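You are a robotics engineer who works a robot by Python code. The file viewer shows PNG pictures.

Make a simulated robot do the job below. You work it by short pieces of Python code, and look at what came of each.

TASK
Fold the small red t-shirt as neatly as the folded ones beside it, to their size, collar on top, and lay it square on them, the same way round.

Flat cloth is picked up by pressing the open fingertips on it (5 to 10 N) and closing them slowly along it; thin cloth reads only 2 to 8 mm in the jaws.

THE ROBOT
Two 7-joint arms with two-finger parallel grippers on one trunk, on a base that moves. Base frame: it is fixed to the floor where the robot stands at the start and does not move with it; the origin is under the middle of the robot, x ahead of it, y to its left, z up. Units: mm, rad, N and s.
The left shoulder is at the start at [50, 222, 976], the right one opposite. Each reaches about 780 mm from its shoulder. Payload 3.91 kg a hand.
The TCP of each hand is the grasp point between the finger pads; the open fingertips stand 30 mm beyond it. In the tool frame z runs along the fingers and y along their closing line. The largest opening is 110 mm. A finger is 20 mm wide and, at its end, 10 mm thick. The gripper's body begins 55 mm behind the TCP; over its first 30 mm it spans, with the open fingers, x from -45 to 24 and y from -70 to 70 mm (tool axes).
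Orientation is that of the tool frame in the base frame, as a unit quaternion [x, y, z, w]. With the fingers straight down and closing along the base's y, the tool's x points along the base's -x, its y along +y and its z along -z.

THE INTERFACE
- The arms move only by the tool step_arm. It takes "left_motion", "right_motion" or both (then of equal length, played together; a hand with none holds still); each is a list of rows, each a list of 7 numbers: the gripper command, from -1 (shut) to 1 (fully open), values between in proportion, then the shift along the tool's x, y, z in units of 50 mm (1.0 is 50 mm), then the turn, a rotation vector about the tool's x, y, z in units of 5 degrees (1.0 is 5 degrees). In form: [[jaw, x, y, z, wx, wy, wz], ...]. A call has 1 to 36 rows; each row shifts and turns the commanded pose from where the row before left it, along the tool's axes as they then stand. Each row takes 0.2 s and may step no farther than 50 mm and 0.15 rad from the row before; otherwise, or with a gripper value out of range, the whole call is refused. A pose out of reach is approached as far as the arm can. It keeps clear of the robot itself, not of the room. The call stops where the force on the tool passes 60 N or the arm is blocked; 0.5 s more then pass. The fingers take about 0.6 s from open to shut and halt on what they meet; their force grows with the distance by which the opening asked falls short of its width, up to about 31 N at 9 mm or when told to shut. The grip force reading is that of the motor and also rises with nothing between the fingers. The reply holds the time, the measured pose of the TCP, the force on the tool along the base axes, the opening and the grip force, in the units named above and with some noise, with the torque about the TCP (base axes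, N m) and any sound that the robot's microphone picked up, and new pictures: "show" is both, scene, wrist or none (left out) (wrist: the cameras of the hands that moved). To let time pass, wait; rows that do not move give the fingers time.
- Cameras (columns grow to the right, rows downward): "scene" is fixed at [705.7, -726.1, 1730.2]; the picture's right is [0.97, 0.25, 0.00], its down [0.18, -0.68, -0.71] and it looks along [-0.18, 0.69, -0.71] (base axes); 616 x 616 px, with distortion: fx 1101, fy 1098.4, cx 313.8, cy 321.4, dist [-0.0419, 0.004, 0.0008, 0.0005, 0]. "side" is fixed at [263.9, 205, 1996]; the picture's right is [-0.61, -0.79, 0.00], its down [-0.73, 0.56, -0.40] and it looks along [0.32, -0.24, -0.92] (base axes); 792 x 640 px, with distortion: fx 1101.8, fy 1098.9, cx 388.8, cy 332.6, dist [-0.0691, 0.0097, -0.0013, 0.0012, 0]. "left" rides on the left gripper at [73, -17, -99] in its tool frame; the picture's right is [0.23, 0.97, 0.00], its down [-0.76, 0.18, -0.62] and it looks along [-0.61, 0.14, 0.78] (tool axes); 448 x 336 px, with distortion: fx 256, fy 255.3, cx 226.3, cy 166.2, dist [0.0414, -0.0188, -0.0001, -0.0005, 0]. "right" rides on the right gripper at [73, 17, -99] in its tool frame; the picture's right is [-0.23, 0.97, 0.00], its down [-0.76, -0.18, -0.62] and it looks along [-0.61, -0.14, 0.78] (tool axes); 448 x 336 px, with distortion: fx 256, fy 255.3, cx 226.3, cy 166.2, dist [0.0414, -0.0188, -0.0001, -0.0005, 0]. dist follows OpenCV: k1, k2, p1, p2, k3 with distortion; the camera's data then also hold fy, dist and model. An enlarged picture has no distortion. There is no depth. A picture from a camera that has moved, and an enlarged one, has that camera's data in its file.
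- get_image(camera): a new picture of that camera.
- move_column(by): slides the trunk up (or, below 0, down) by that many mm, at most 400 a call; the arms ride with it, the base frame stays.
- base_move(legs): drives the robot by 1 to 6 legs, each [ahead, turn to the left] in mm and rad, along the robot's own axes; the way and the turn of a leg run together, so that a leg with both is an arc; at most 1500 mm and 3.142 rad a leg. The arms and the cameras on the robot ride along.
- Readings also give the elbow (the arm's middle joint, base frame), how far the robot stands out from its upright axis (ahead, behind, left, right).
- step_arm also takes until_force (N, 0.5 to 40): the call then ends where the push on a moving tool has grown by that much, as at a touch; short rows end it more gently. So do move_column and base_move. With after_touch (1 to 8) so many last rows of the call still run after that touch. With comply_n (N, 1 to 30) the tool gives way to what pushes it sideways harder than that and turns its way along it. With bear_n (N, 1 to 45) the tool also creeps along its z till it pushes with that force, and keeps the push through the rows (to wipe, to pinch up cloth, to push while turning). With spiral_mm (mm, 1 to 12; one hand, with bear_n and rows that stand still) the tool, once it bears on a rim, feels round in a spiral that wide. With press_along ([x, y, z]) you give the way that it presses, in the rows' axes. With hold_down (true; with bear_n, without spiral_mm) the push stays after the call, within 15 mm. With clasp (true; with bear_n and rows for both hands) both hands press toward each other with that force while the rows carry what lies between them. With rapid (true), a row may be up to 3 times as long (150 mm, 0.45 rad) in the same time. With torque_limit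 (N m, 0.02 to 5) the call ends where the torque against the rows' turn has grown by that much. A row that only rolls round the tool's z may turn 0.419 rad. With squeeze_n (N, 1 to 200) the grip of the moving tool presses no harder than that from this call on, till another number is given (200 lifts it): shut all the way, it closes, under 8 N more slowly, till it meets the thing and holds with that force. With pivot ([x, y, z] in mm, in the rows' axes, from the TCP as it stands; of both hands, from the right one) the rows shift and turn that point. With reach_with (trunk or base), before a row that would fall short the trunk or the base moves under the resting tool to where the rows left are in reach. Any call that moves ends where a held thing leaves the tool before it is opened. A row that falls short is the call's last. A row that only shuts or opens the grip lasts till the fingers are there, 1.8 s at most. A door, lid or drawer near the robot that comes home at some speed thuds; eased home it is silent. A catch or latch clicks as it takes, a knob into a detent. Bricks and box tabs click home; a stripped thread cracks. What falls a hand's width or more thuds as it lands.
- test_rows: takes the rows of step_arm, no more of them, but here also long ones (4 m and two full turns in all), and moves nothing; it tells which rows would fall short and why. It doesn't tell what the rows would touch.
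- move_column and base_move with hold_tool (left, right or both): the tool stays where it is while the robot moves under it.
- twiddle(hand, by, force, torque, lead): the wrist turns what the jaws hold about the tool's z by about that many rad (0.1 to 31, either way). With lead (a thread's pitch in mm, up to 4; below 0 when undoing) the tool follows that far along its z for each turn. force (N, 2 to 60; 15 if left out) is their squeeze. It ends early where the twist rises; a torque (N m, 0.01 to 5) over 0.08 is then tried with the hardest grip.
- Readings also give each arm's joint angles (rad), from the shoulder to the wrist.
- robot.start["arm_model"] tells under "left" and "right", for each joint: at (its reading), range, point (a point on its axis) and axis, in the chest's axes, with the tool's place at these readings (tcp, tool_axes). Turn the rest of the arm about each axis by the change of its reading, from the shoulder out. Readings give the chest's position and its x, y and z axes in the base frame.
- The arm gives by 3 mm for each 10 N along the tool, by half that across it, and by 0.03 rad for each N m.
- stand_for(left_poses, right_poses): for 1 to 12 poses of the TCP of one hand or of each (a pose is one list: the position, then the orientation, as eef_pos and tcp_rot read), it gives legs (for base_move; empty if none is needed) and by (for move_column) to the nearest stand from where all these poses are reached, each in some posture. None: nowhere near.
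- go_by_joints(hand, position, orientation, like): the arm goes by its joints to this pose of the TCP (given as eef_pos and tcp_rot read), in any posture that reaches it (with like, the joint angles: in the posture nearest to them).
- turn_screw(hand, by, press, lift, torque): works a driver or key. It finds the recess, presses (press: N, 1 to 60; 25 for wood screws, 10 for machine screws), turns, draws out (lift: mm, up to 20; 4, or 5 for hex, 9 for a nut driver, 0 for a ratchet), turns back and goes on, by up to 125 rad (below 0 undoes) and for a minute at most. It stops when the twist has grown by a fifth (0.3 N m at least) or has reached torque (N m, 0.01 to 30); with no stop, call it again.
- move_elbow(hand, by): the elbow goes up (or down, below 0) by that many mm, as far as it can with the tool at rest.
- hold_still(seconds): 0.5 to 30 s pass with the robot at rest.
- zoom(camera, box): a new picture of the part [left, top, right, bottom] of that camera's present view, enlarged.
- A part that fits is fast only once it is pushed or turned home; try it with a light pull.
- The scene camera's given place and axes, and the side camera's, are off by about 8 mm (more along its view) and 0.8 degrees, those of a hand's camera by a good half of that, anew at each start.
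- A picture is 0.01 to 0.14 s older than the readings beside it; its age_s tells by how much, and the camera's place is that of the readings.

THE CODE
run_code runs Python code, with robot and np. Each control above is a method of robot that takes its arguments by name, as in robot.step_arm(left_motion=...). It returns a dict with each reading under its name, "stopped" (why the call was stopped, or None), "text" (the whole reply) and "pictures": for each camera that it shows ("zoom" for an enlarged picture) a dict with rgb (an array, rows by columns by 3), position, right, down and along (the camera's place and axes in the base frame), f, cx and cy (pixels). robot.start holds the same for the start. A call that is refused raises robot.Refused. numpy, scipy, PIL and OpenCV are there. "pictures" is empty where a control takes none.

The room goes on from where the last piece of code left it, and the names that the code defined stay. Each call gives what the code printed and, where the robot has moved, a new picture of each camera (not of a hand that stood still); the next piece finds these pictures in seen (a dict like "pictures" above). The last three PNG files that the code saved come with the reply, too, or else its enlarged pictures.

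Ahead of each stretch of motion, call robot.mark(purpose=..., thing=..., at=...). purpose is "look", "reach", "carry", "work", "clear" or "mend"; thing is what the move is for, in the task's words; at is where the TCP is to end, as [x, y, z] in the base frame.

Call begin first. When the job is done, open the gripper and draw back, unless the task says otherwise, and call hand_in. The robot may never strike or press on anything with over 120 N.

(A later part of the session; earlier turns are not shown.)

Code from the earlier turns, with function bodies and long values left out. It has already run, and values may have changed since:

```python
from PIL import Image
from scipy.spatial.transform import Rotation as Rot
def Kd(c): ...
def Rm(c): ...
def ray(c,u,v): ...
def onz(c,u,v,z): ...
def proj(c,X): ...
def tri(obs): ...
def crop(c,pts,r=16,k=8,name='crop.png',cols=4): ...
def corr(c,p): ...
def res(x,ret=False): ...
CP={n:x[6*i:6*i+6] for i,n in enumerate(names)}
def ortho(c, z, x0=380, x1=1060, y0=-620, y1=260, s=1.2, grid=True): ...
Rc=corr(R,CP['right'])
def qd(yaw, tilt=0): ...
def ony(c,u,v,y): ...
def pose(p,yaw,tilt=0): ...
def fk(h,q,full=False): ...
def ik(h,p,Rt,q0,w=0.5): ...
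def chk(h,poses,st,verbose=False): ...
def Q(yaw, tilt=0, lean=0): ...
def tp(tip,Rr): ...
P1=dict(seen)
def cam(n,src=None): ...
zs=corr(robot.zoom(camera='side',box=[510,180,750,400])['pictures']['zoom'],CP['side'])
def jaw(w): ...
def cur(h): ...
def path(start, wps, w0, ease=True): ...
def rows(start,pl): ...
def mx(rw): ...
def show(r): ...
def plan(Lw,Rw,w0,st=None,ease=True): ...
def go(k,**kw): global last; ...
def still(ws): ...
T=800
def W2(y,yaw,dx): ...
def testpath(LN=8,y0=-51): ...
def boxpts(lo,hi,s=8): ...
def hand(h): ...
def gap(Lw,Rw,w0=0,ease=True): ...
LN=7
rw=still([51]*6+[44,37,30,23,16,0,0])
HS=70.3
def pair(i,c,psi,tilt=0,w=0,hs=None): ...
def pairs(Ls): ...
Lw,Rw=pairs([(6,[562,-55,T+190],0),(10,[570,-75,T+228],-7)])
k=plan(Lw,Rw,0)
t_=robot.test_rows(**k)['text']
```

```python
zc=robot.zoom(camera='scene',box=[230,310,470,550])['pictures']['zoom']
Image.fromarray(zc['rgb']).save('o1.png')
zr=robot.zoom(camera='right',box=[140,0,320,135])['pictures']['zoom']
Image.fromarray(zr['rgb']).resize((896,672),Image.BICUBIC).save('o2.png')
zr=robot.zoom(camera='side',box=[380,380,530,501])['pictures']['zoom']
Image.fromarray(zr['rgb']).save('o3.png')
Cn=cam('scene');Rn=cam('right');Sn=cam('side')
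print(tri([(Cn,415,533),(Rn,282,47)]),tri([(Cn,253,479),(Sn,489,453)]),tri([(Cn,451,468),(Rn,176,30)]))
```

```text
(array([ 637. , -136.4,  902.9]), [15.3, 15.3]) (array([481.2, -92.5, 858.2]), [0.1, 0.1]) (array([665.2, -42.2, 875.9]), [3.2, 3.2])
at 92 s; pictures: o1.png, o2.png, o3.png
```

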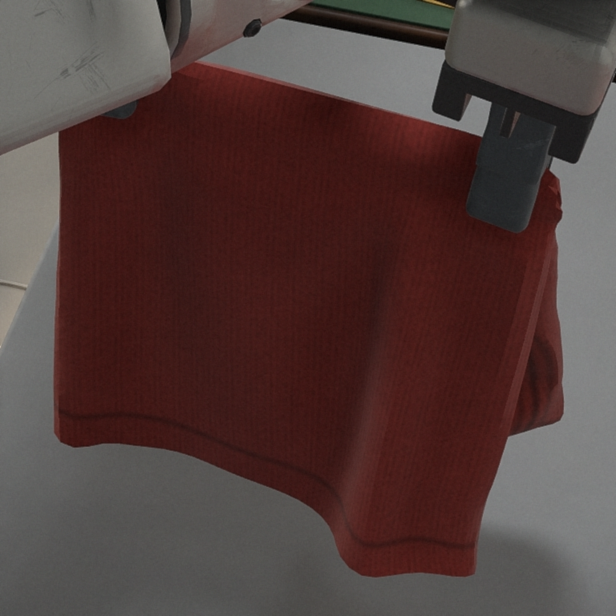

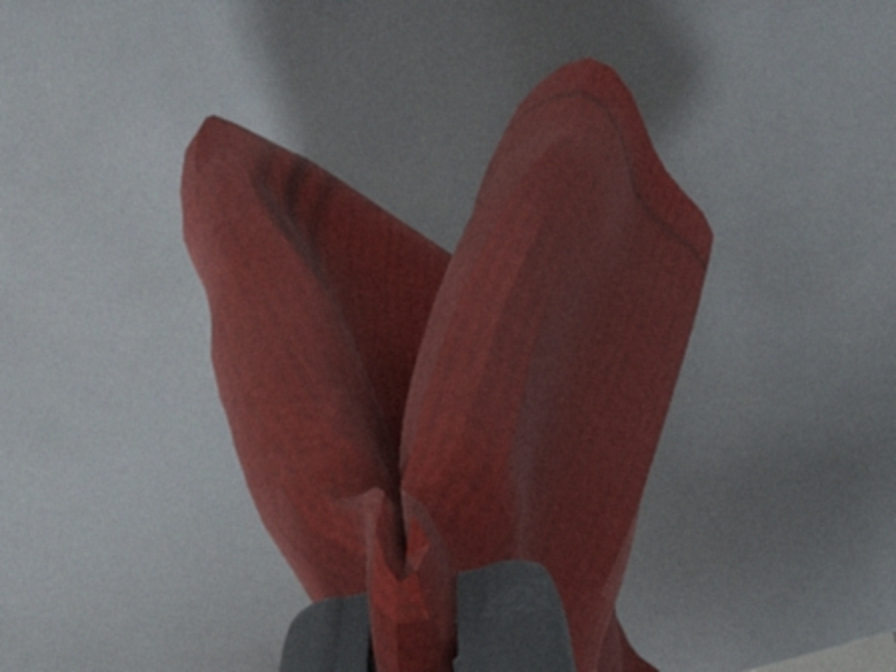

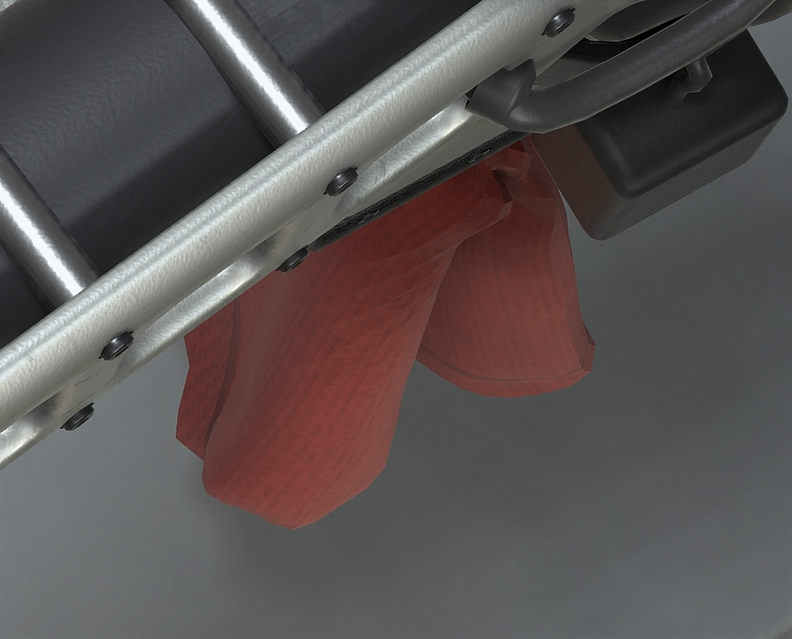

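```python
YC=-369
robot.mark(purpose='carry',thing='small red t-shirt',at=[690,-295,1050])
A=[(8,[625,-205,T+240],-45,6),(16,[690,-345,T+236],-84,16),(20,[700,YC,T+222],-90,18)]
B=[(22,[690,YC,T+200],-90,18),(24,[660,YC,T+186],-90,19),(28,[560,YC,T+118],-90,22),(33,[465,YC,T+44],-90,25),(35,[456,YC,T+70],-90,20)]
print(robot.test_rows(**plan(*pairs(A+B),0))['text'])
k=plan(*pairs(A),0);print([mx(v) for v in k.values()]);t_=robot.test_rows(**k)['text'];print(t_)
if 'every row' in t_: go(k)
```

```text
every row is in reach
[(np.float64(24.8), np.float64(0.094)), (np.float64(25.7), np.float64(0.094))]
every row is in reach
left tip [ 700.4 -299.6 1021.6] z [ 31. -12. -94.] F [-0.2, -0.6, 1.2] w 7.6 g 4.3 q [1.747, -0.384, -1.639, 0.625, -1.567, 1.356, -0.576] elb [464.0, -40.0, 1210.0]
right tip [ 698.9 -439.7 1021.3] z [ 31.  12. -94.] F [0.8, -1.1, 0.0] w 7.9 g 4.2 q [2.121, 0.927, -2.161, 1.525, -1.285, 1.121, 2.054] elb [367.0, -582.0, 1255.0]
t 96.0 stopped None chest [149.5, -130.6, 1163.8]
["left joints allow a turn about the tool's z of: [2.443, -3.491]", "right joints allow a turn about the tool's z of: [1.047, -5.061]"]
at 96 s; pictures: scene, right, left, side
```

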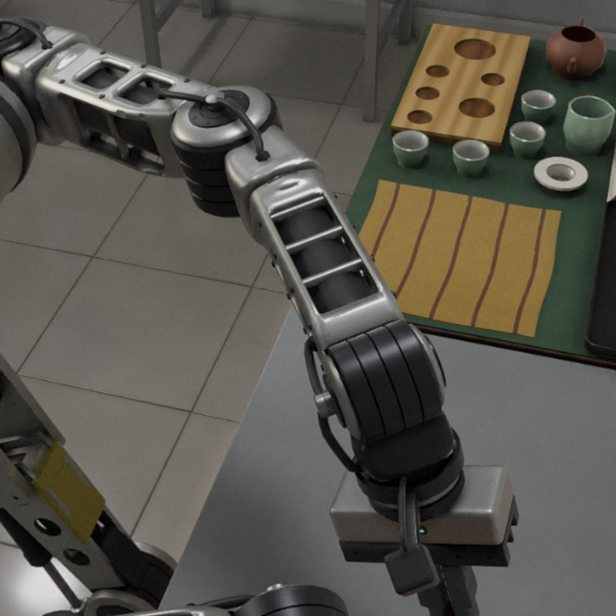

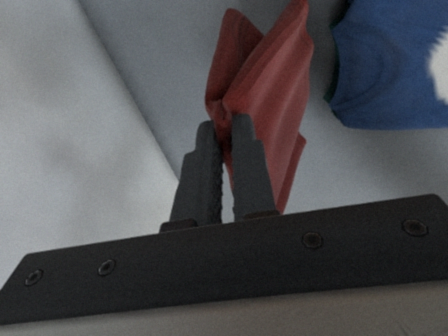

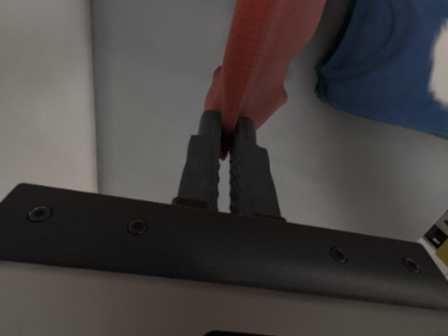

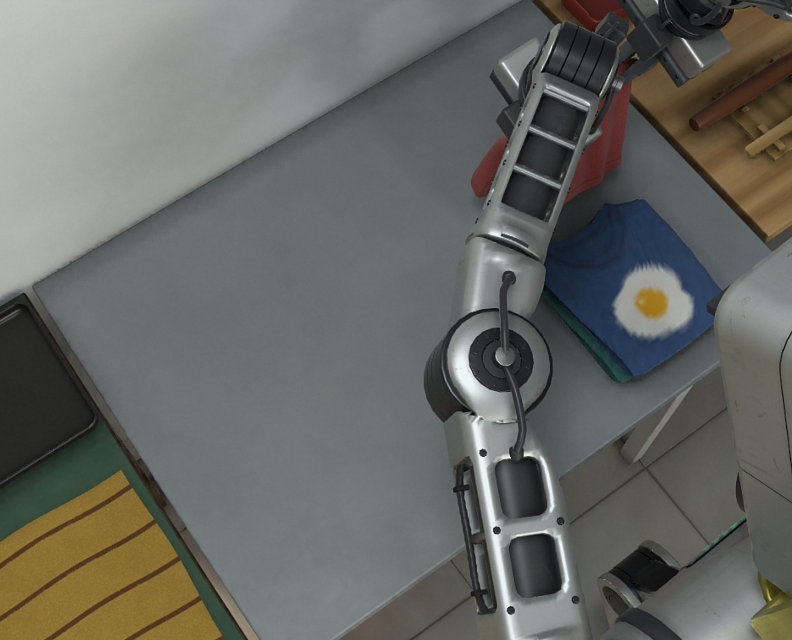

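```python
robot.mark(purpose='carry',thing='small red t-shirt (lay on the stack)',at=[535,-295,935])
B=[(3,[692,YC,T+197],-90,18),(6,[655,YC,T+181],-90,19),(14,[545,YC,T+108],-90,22)]
k=plan(*pairs(B),0);t_=robot.test_rows(**k)['text'];print(t_)
if 'every row' in t_: go(k)
```

```text
every row is in reach
left tip [ 543.9 -299.6  908.1] z [ 37. -13. -92.] F [0.7, 0.4, 1.2] w 7.6 g 4.2 q [1.684, -0.227, -1.847, 1.525, -1.862, 1.232, 0.257] elb [484.0, 5.0, 1191.0]
right tip [ 545.4 -438.8  907.9] z [ 37.  13. -92.] F [-0.2, -1.5, 0.0] w 7.9 g 4.3 q [1.95, 1.463, -2.178, 2.232, -1.883, 1.005, 2.402] elb [247.0, -647.0, 1171.0]
t 99.5 stopped None chest [149.4, -130.6, 1164.1]
["left joints allow a turn about the tool's z of: [3.142, -3.316]", "right joints allow a turn about the tool's z of: [0.524, -5.411]"]
at 100 s; pictures: scene, right, left, side
```

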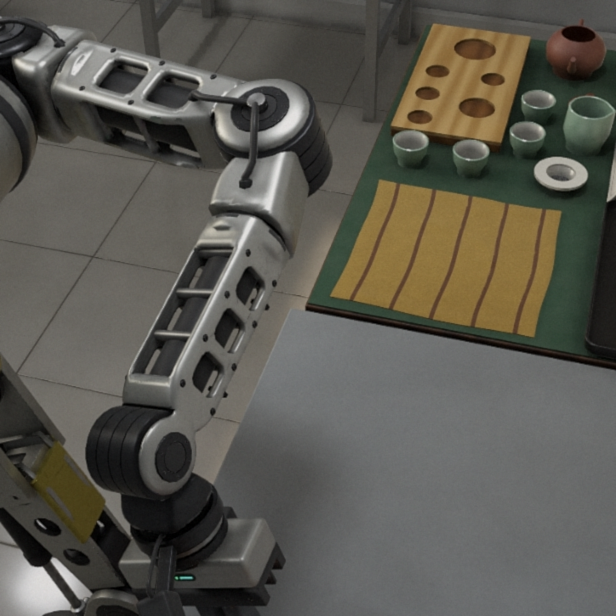

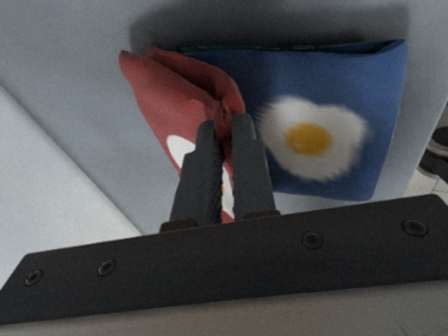

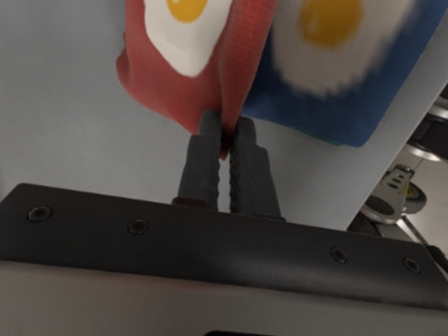

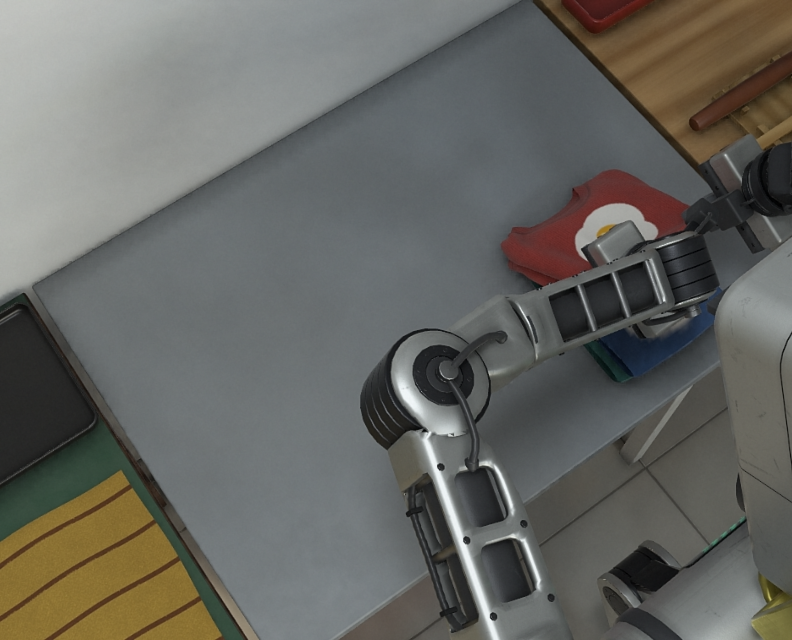

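```python
zz=corr(robot.zoom(camera='side',box=[480,150,750,400])['pictures']['zoom'],CP['side'])
Image.fromarray(zz['rgb']).save('o3.png')
Image.fromarray(np.hstack([ortho(zz,832,420,720,-520,-240,2),ortho(cam('right'),825,420,720,-520,-240,2)])).save('o1.png')
Image.fromarray(np.hstack([ortho(cam('left'),825,420,720,-520,-240,2)])).save('o2.png')
```

```text
at 100 s; pictures: o3.png, o1.png, o2.png
```

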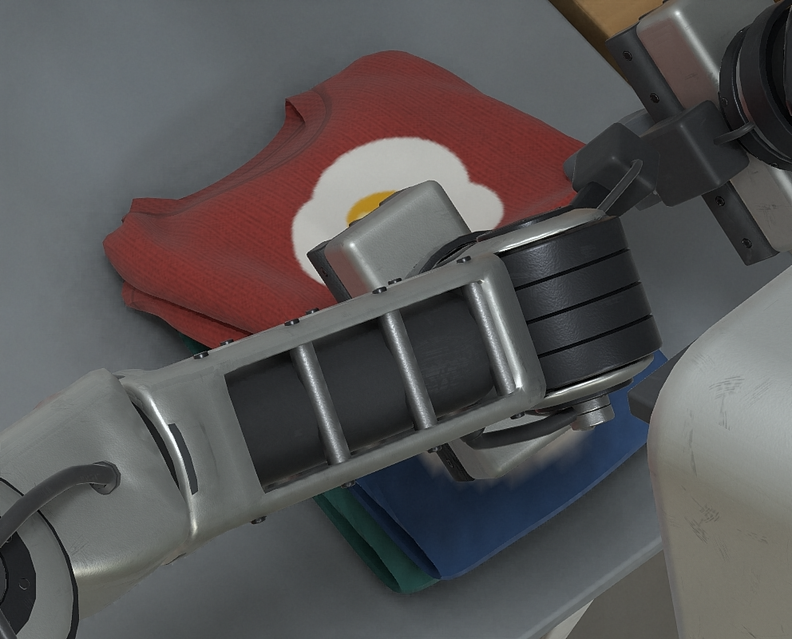

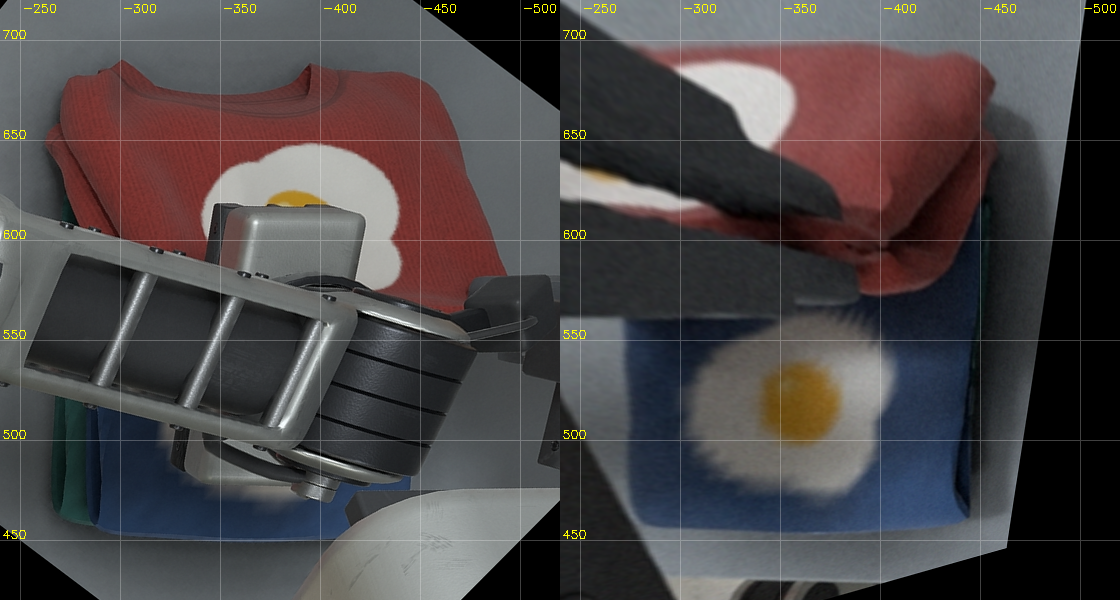

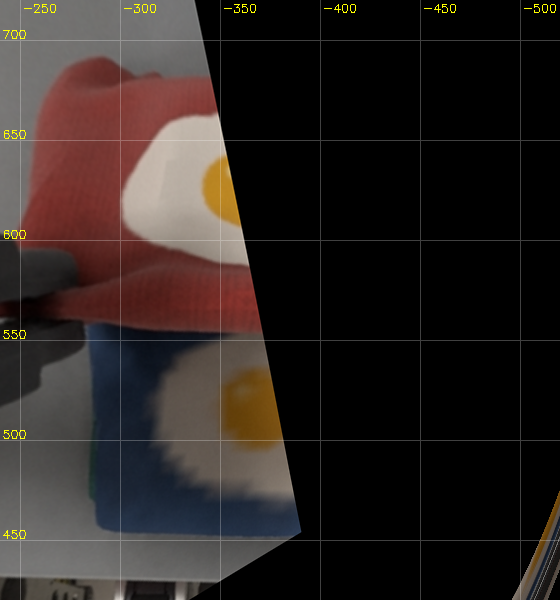

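```python
Rn=cam('right');Ln=cam('left');S1=corr(P1['side'],CP['side'])
print('yolk',tri([(Rn,308.5,139),(S1,650,303),(corr(P1['right'],CP['right']),164,38.5)]))
print('cornerR',tri([(Rn,406,42),(Rc,74,123)]))
print('cornerL',tri([(Ln,360,146),(S1,636,376),(Rn,372,198)]))
crop(Rn,[(308,139),(406,42),(372,198)],name='o1.png',cols=3)
```

```text
yolk (array([ 515.3, -366.8,  831.1]), [0.9, 0.9, 1.2])
cornerR (array([ 460.2, -442.7,  825.6]), [0.1, 0.1])
cornerL (array([ 457.2, -291.3,  830. ]), [0.9, 0.6, 0.4])
at 100 s; pictures: o1.png
```

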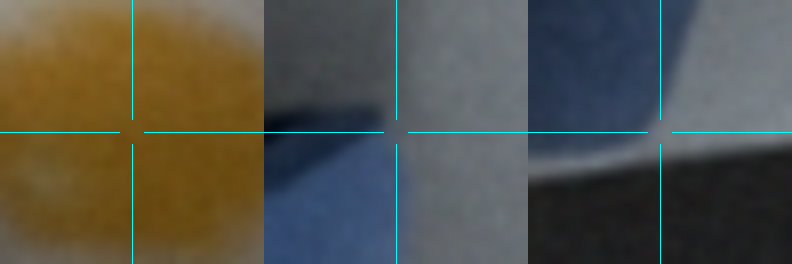

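```python
YC=-368
robot.mark(purpose='carry',thing='small red t-shirt (lay on the stack)',at=[454,-294,873])
B=[(5,[500,YC,T+70],-90,24),(9,[466,YC,T+46],-90,25)]
k=plan(*pairs(B),0);t_=robot.test_rows(**k)['text'];print(t_)
if 'every row' in t_:
    go(k)
    zz=corr(robot.zoom(camera='side',box=[490,160,760,410])['pictures']['zoom'],CP['side'])
    Image.fromarray(zz['rgb']).save('o3.png')
    Image.fromarray(ortho(zz,845,420,720,-520,-240,2)).save('o1.png')
```

```text
every row is in reach
left tip [ 466.4 -297.2  848.1] z [ 42. -12. -90.] F [1.6, 0.2, 7.4] w 8.6 g 7.7 q [1.527, -0.319, -1.944, 1.688, -2.121, 1.335, 0.562] elb [476.0, -21.0, 1146.0]
right tip [ 468.1 -437.7  849.7] z [ 44.  12. -89.] F [4.7, -1.4, 9.1] w 7.0 g 26.7 q [1.621, 1.691, -2.196, 2.442, -2.368, 0.836, 2.559] elb [178.0, -650.0, 1153.0]
t 102.0 stopped None chest [149.2, -130.1, 1165.9]
["left joints allow a turn about the tool's z of: [3.665, -2.967]", "right joints allow a turn about the tool's z of: [0.524, -5.585]"]
at 102 s; pictures: scene, right, left, side, o3.png, o1.png
```

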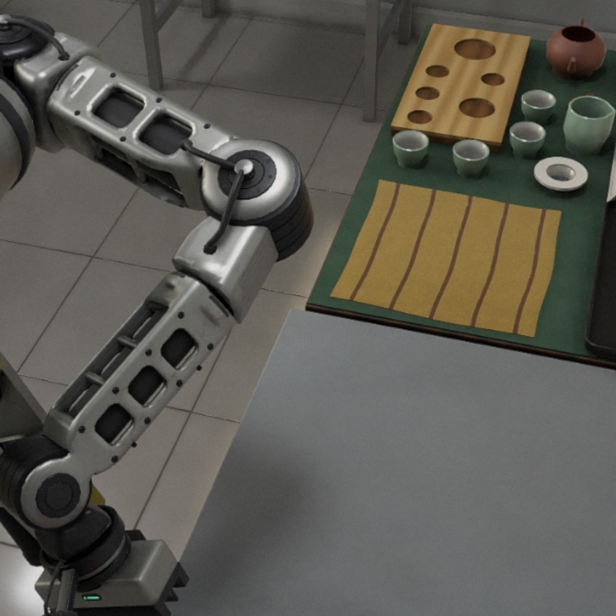

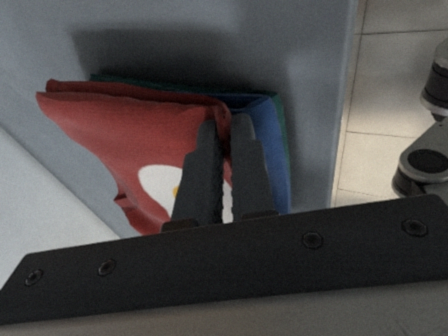

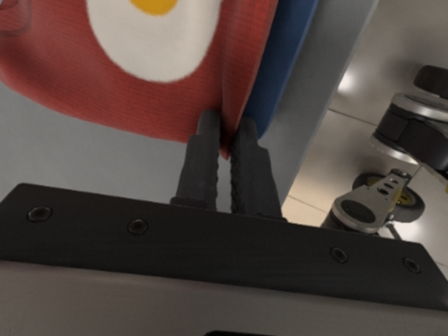

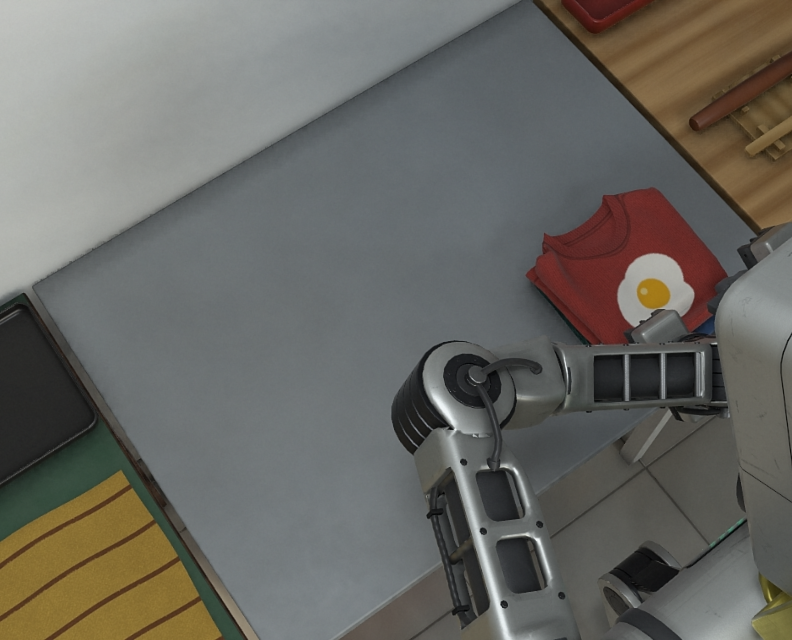

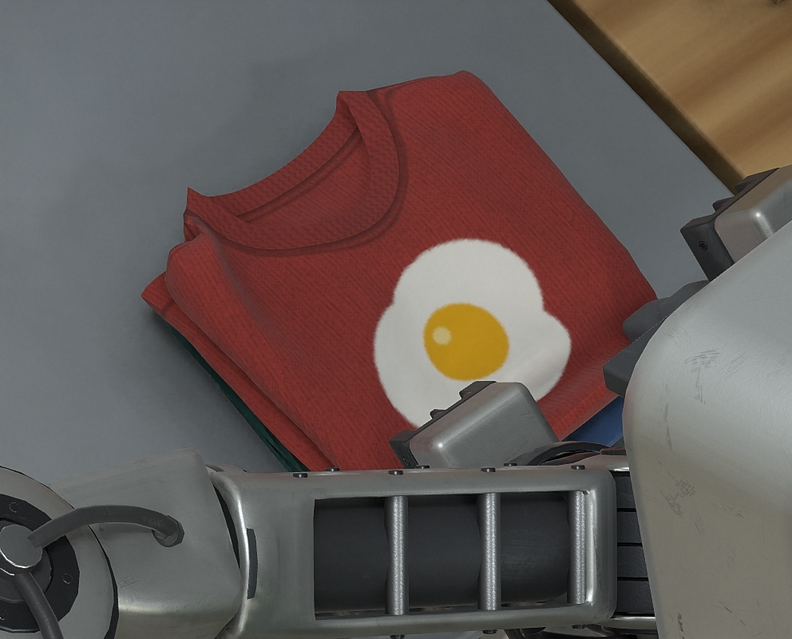

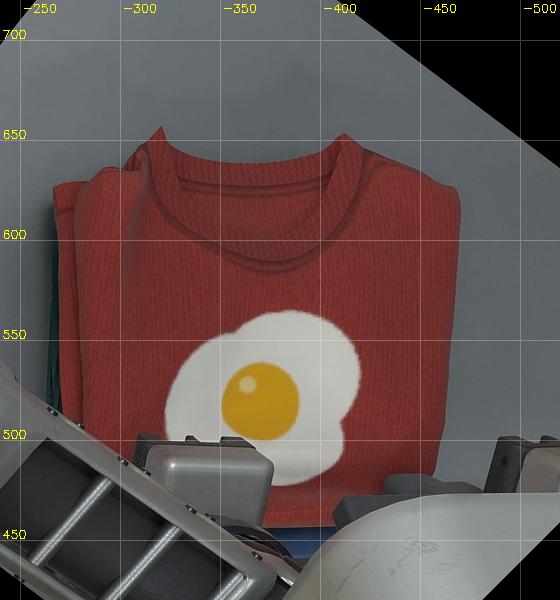

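```python
Rn=cam('right');Ln=cam('left');Sn=cam('side')
zr=corr(robot.zoom(camera='right',box=[20,40,300,250])['pictures']['zoom'],CP['right'])
Image.fromarray(zr['rgb']).resize((896,672),Image.BICUBIC).save('o1.png')
zl=corr(robot.zoom(camera='left',box=[0,0,320,240])['pictures']['zoom'],CP['left'])
Image.fromarray(zl['rgb']).resize((896,672),Image.BICUBIC).save('o2.png')
Image.fromarray(np.hstack([ortho(Rn,840,420,720,-520,-240,2),ortho(Ln,845,420,720,-520,-240,2)])).save('o3.png')
print('shoulderR',tri([(zz,465,71),(Rn,37,94)]))
print('collarR',tri([(zz,339,92),(Rn,114,200)]))
```

```text
shoulderR (array([ 621.6, -460.4,  856.8]), [0.0, 0.0])
collarR (array([ 619.3, -369.7,  886.7]), [23.6, 23.6])
at 102 s; pictures: o1.png, o2.png, o3.png
```

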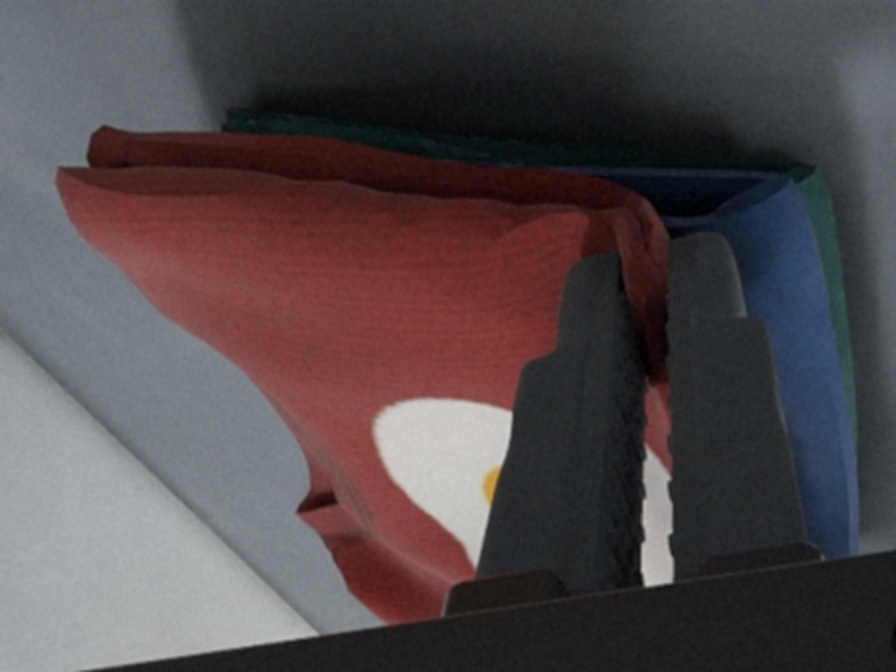

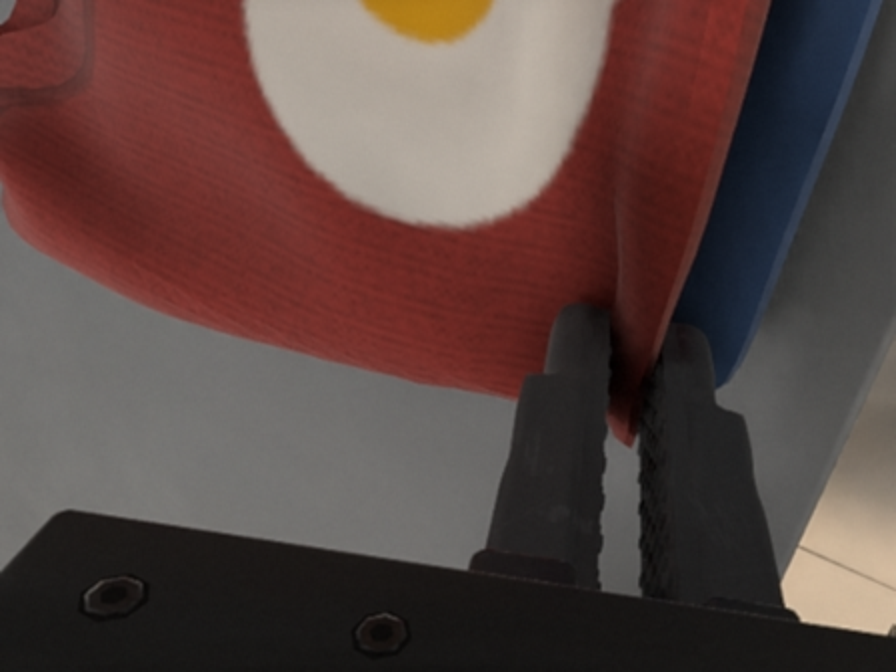

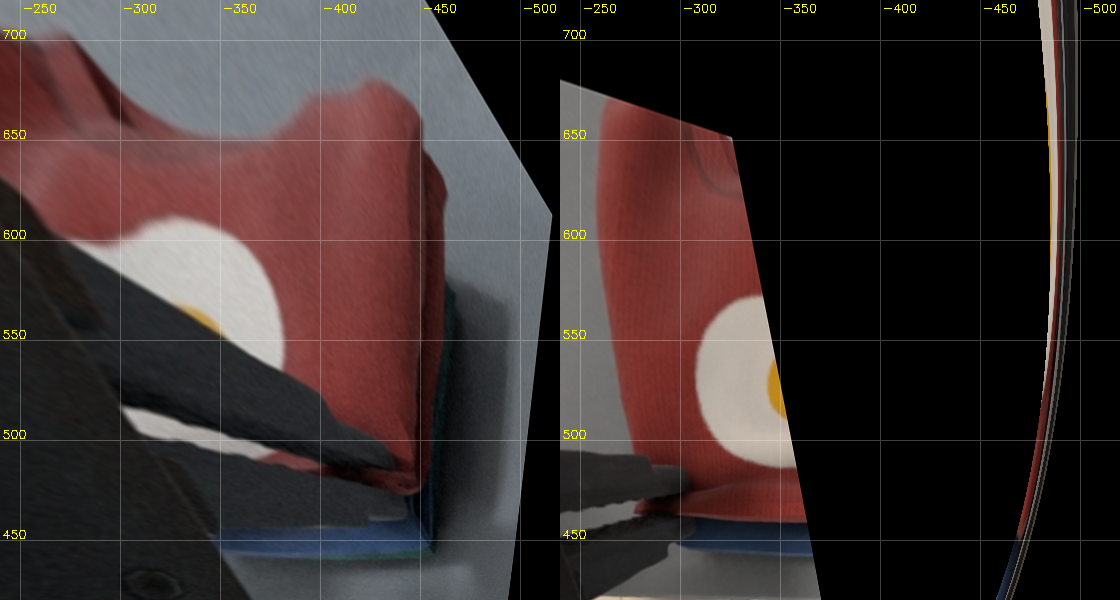

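```python
robot.mark(purpose='clear',thing='small red t-shirt',at=[452,-285,925])
p0=pair(0,[466,YC,T+46],-90,25);st={'left':p0[0][1:3],'right':p0[1][1:3]}
B=[(1,[466,YC,T+53],-90,25,0),(2,[465.5,YC,T+55],-90,25,22),(3,[464,YC,T+60],-90,24,22),(6,[456,YC,T+84],-90,17,24,73),(8,[458,YC,T+100],-90,11,26,80)]
k=plan(*pairs(B),0,st=st,ease=False);t_=robot.test_rows(**k)['text'];print(t_)
if 'every row' in t_: go(k)
```

```text
every row is in reach
left tip [ 458.1 -287.4  899.6] z [ 19. -12. -97.] F [0.2, -0.3, 1.2] w 24.7 g 0.1 q [1.567, -0.188, -1.737, 1.702, -1.822, 1.353, 0.346] elb [489.0, 16.0, 1161.0]
right tip [ 457.7 -448.1  900.2] z [ 20.  12. -97.] F [-0.7, -1.5, 0.4] w 25.0 g 0.0 q [1.735, 1.66, -1.951, 2.389, -1.791, 1.21, 2.318] elb [191.0, -651.0, 1157.0]
t 104.9 stopped None chest [149.4, -130.5, 1165.7]
["left joints allow a turn about the tool's z of: [3.316, -3.142]", "right joints allow a turn about the tool's z of: [0.698, -5.236]"]
at 105 s; pictures: scene, right, left, side
```

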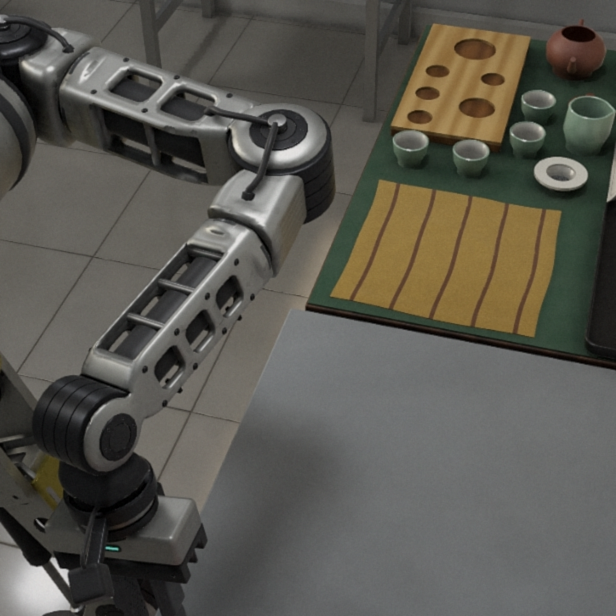

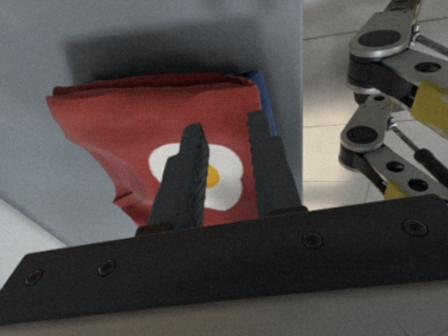

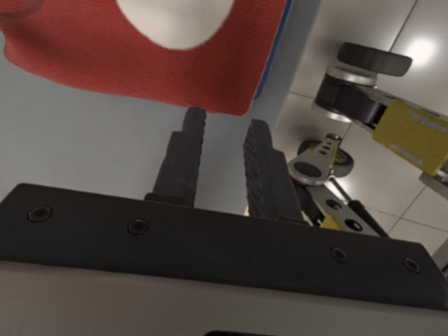

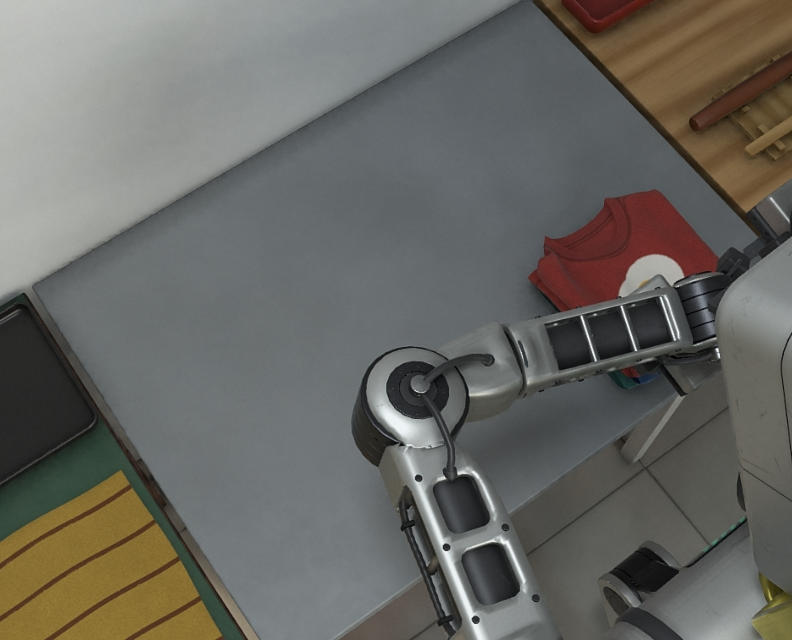

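```python
zz=corr(robot.zoom(camera='side',box=[490,160,760,410])['pictures']['zoom'],CP['side'])
zr=corr(robot.zoom(camera='right',box=[30,40,310,250])['pictures']['zoom'],CP['right'])
zl=corr(robot.zoom(camera='left',box=[0,0,320,240])['pictures']['zoom'],CP['left'])
Image.fromarray(zz['rgb']).save('o1.png')
Image.fromarray(np.vstack([np.array(Image.fromarray(z_['rgb']).resize((896,672),Image.BICUBIC)) for z_ in (zr,zl)])).save('o2.png')
Image.fromarray(np.hstack([ortho(zz,848,420,700,-510,-230,2),ortho(cam('right'),848,420,700,-510,-230,2),ortho(cam('left'),848,420,700,-510,-230,2)])).save('o3.png')
```

```text
at 105 s; pictures: o1.png, o2.png, o3.png
```

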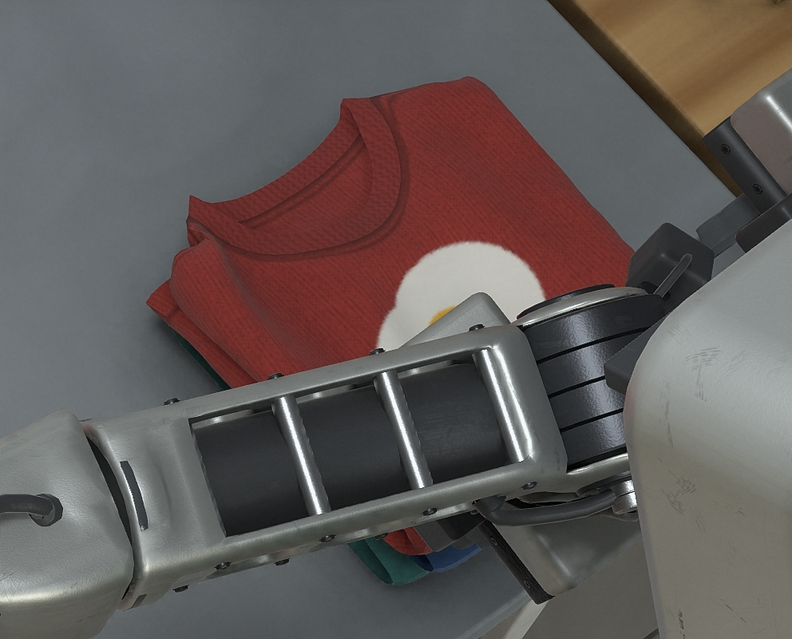

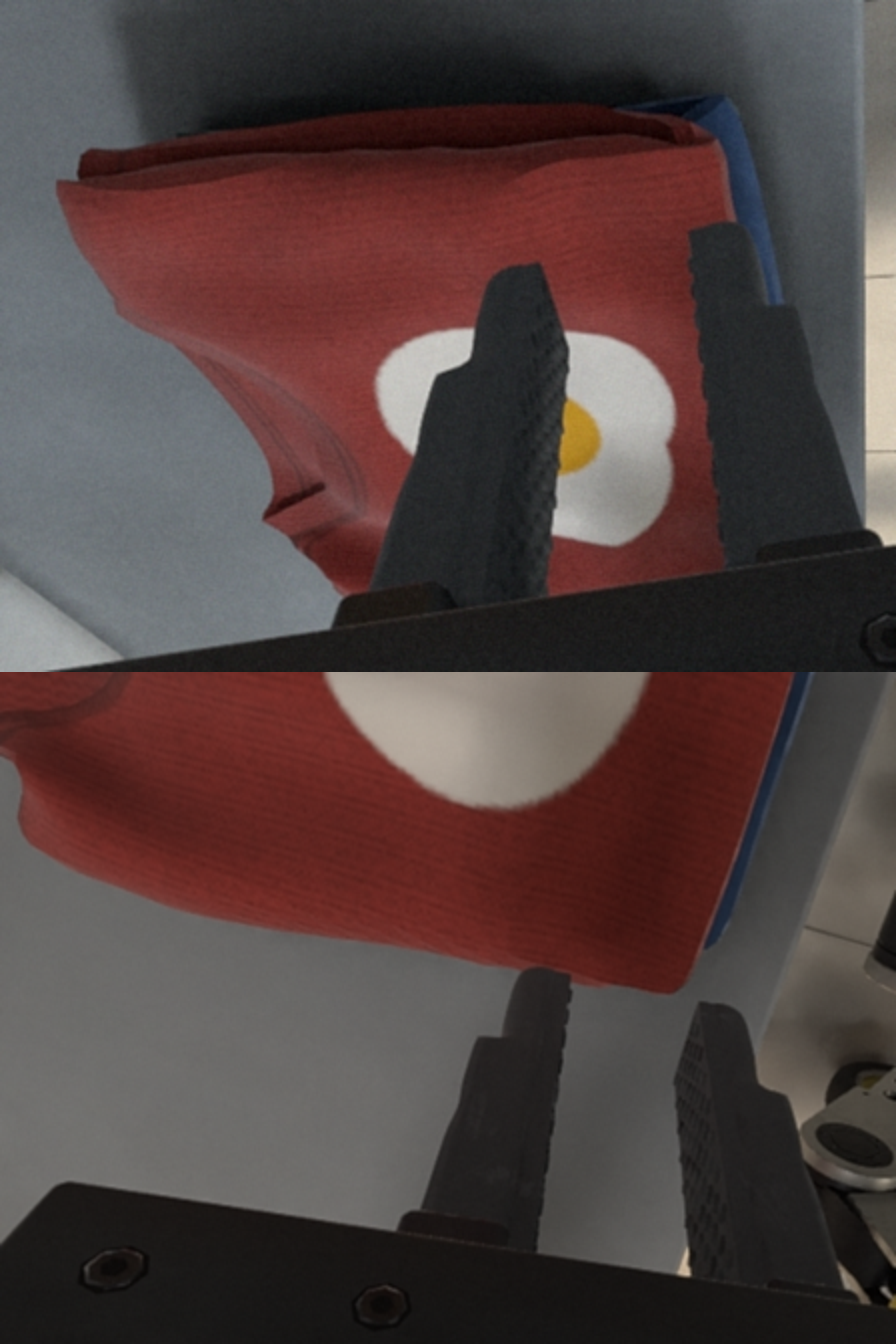

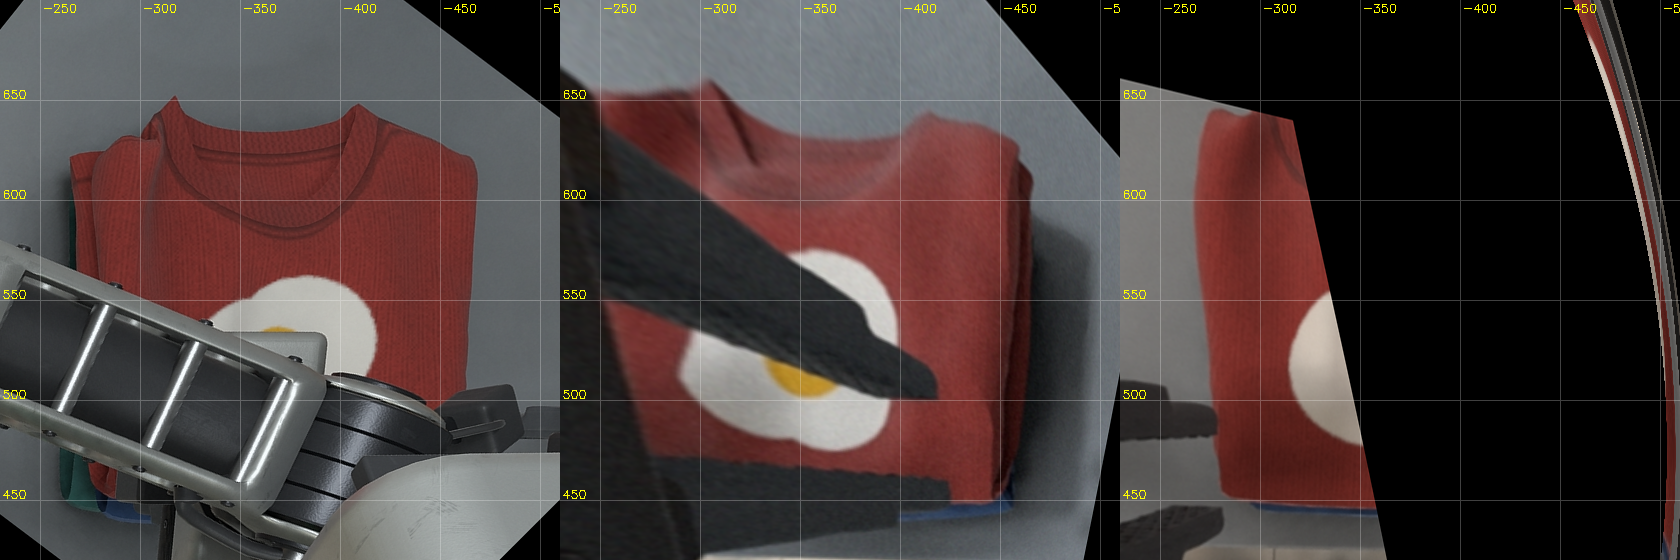

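```python
robot.mark(purpose='clear',thing='small red t-shirt',at=[520,10,1020])
Lw=[(4,[475,-235,T+150],Q(89.5,5,4),60),(13,[520,10,T+190],Q(89.5),110)]
Rw=[(4,[480,-458,T+150],Q(89.5,5,-4),60),(13,[535,-470,T+215],Q(89.5),110)]
k=plan(Lw,Rw,25);print([mx(v) for v in k.values()]);t_=robot.test_rows(**k)['text'];print(t_)
if 'every row' in t_:
    go(k)
    zz=corr(robot.zoom(camera='side',box=[490,160,760,410])['pictures']['zoom'],CP['side'])
    zr=corr(robot.get_image(camera='right')['pictures']['right'],CP['right'])
    Image.fromarray(zz['rgb']).save('o1.png')
    Image.fromarray(np.hstack([ortho(zs,828,420,700,-510,-230,2),ortho(zz,850,420,700,-510,-230,2),ortho(zr,852,420,700,-510,-230,2)])).save('o3.png')
```

```text
[(np.float64(37.1), np.float64(0.033)), (np.float64(16.3), np.float64(0.034))]
every row is in reach
left tip [519.5   9.7 992.2] z [   0.    1. -100.] F [0.7, 2.2, 0.3] w 107.8 g 0.0 q [1.682, 0.763, -1.534, 2.072, -1.449, 1.637, -0.258] elb [428.0, 282.0, 1192.0]
right tip [ 535.2 -470.5 1014.5] z [  -0.    0. -100.] F [0.1, 0.3, 0.6] w 110.0 g 0.0 q [1.89, 1.276, -1.71, 1.943, -1.419, 1.691, 2.248] elb [299.0, -632.0, 1196.0]
t 108.5 stopped None chest [149.4, -130.5, 1165.7]
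["left joints allow a turn about the tool's z of: [2.618, -3.316]", "right joints allow a turn about the tool's z of: [0.698, -5.236]"]
at 109 s; pictures: scene, right, left, side, o1.png, o3.png
```

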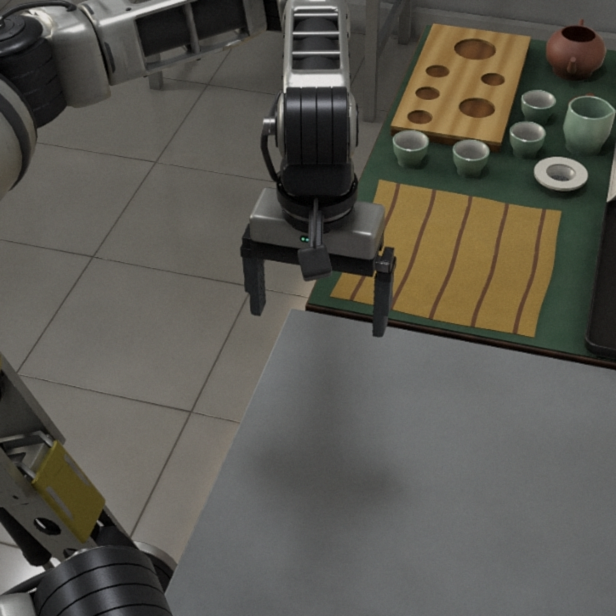

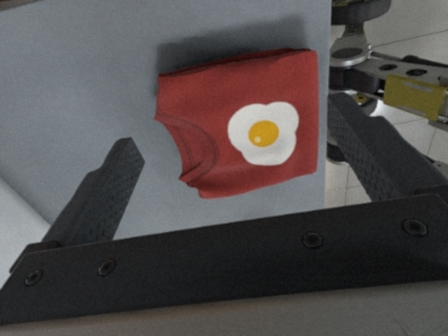

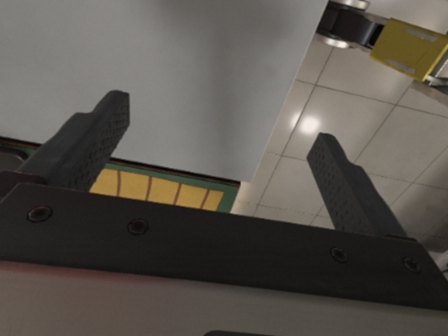

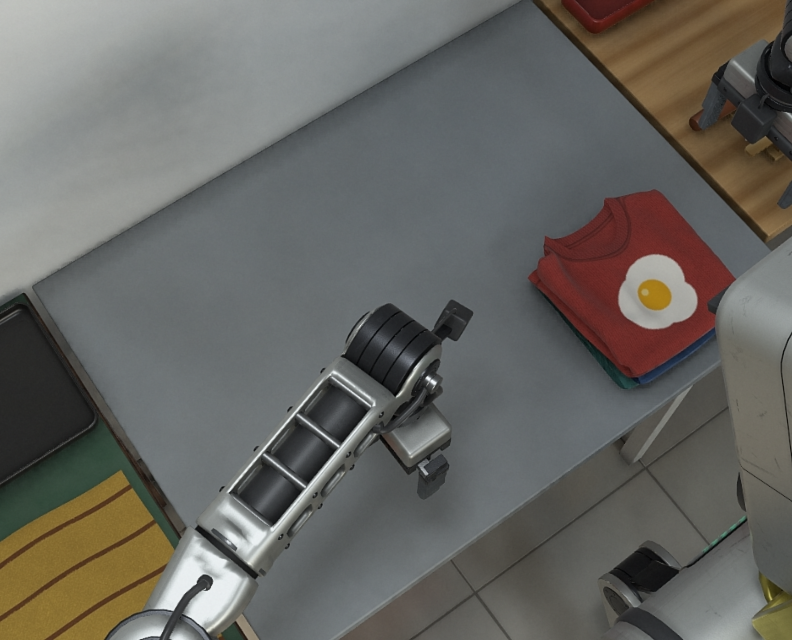

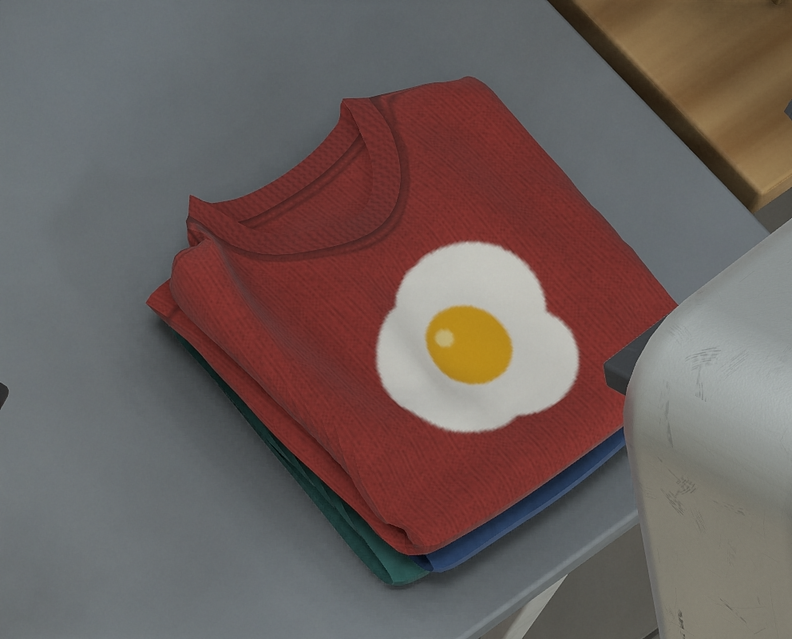

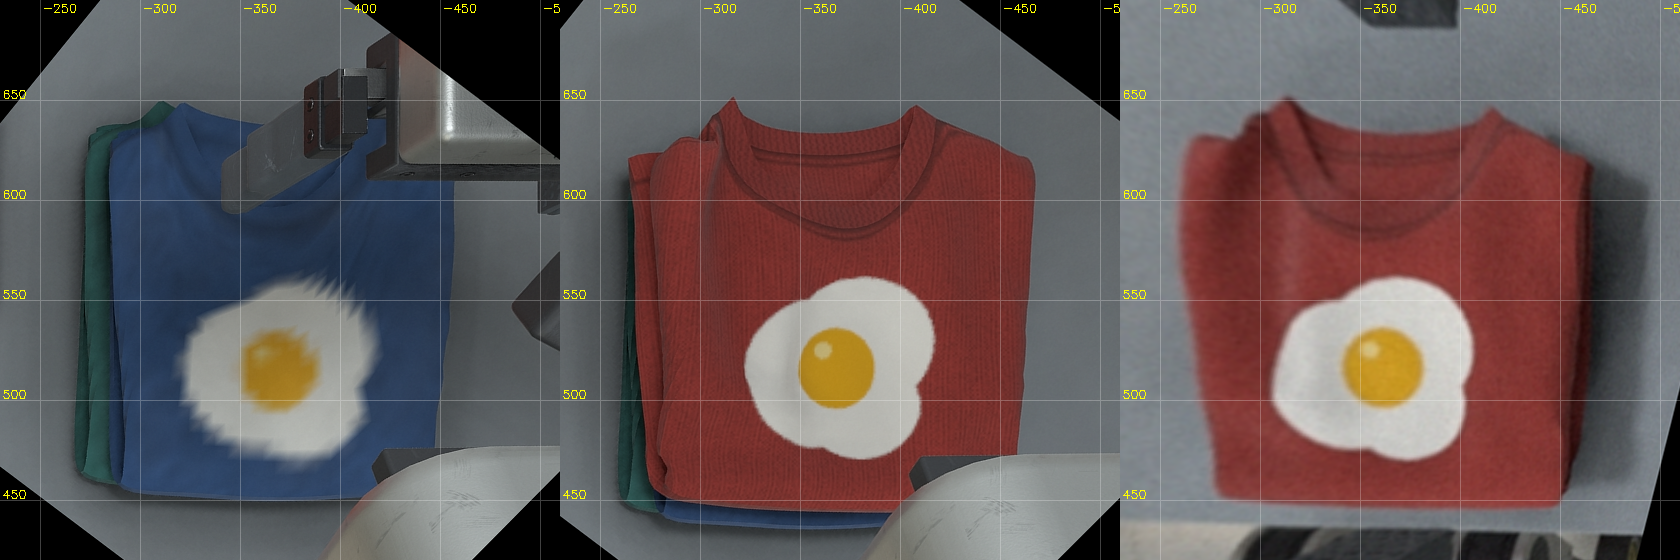

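```python
zr2=corr(robot.zoom(camera='right',box=[130,30,350,195+15])['pictures']['zoom'],CP['right'])
Image.fromarray(zr2['rgb']).resize((zr2['rgb'].shape[1]*2,zr2['rgb'].shape[0]*2),Image.BICUBIC).save('o1.png')
Rn=cam('right');Sn=cam('side')
print('yolk',tri([(Rn,263.5,133.5),(zz,469,345)]))
print('collarL',tri([(Rn,178.5,178.5),(zz,190,195)]),'collarR',tri([(Rn,153.5,118),(zz,343,98)]))
print('shoulderR',tri([(Rn,158,78),(zz,470,77)]),'shoulderL',tri([(Rn,200,197),(zz,176,254)]))
print('foldL',tri([(Rn,315,172),(zz,425,550)]))
print('hemL',[onz(zz,146,301,z) for z in (832,838,844)])
a0=robot.start['pictures']['side']
im=np.hstack([ortho(zs,812,420,520,-340,-250,5),ortho(zz,812,420,520,-340,-250,5)])
Image.fromarray(im).save('o2.png')
```

```text
yolk (array([ 514.9, -364.6,  856.5]), [0.9, 0.9])
collarL (array([ 650.5, -314.9,  853.5]), [0.2, 0.2]) collarR (array([ 650.2, -412.2,  842.4]), [0.0, 0.0])
shoulderR (array([ 619.3, -462.2,  853.5]), [0.4, 0.4]) shoulderL (array([ 625.8, -283.5,  868. ]), [0.0, 0.0])
foldL (array([ 452.7, -281.8,  855.6]), [0.8, 0.8])
hemL [array([ 626.9, -271.9,  832. ]), array([ 625.1, -269.5,  838. ]), array([ 623.2, -267. ,  844. ])]
at 109 s; pictures: o1.png, o2.png
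```

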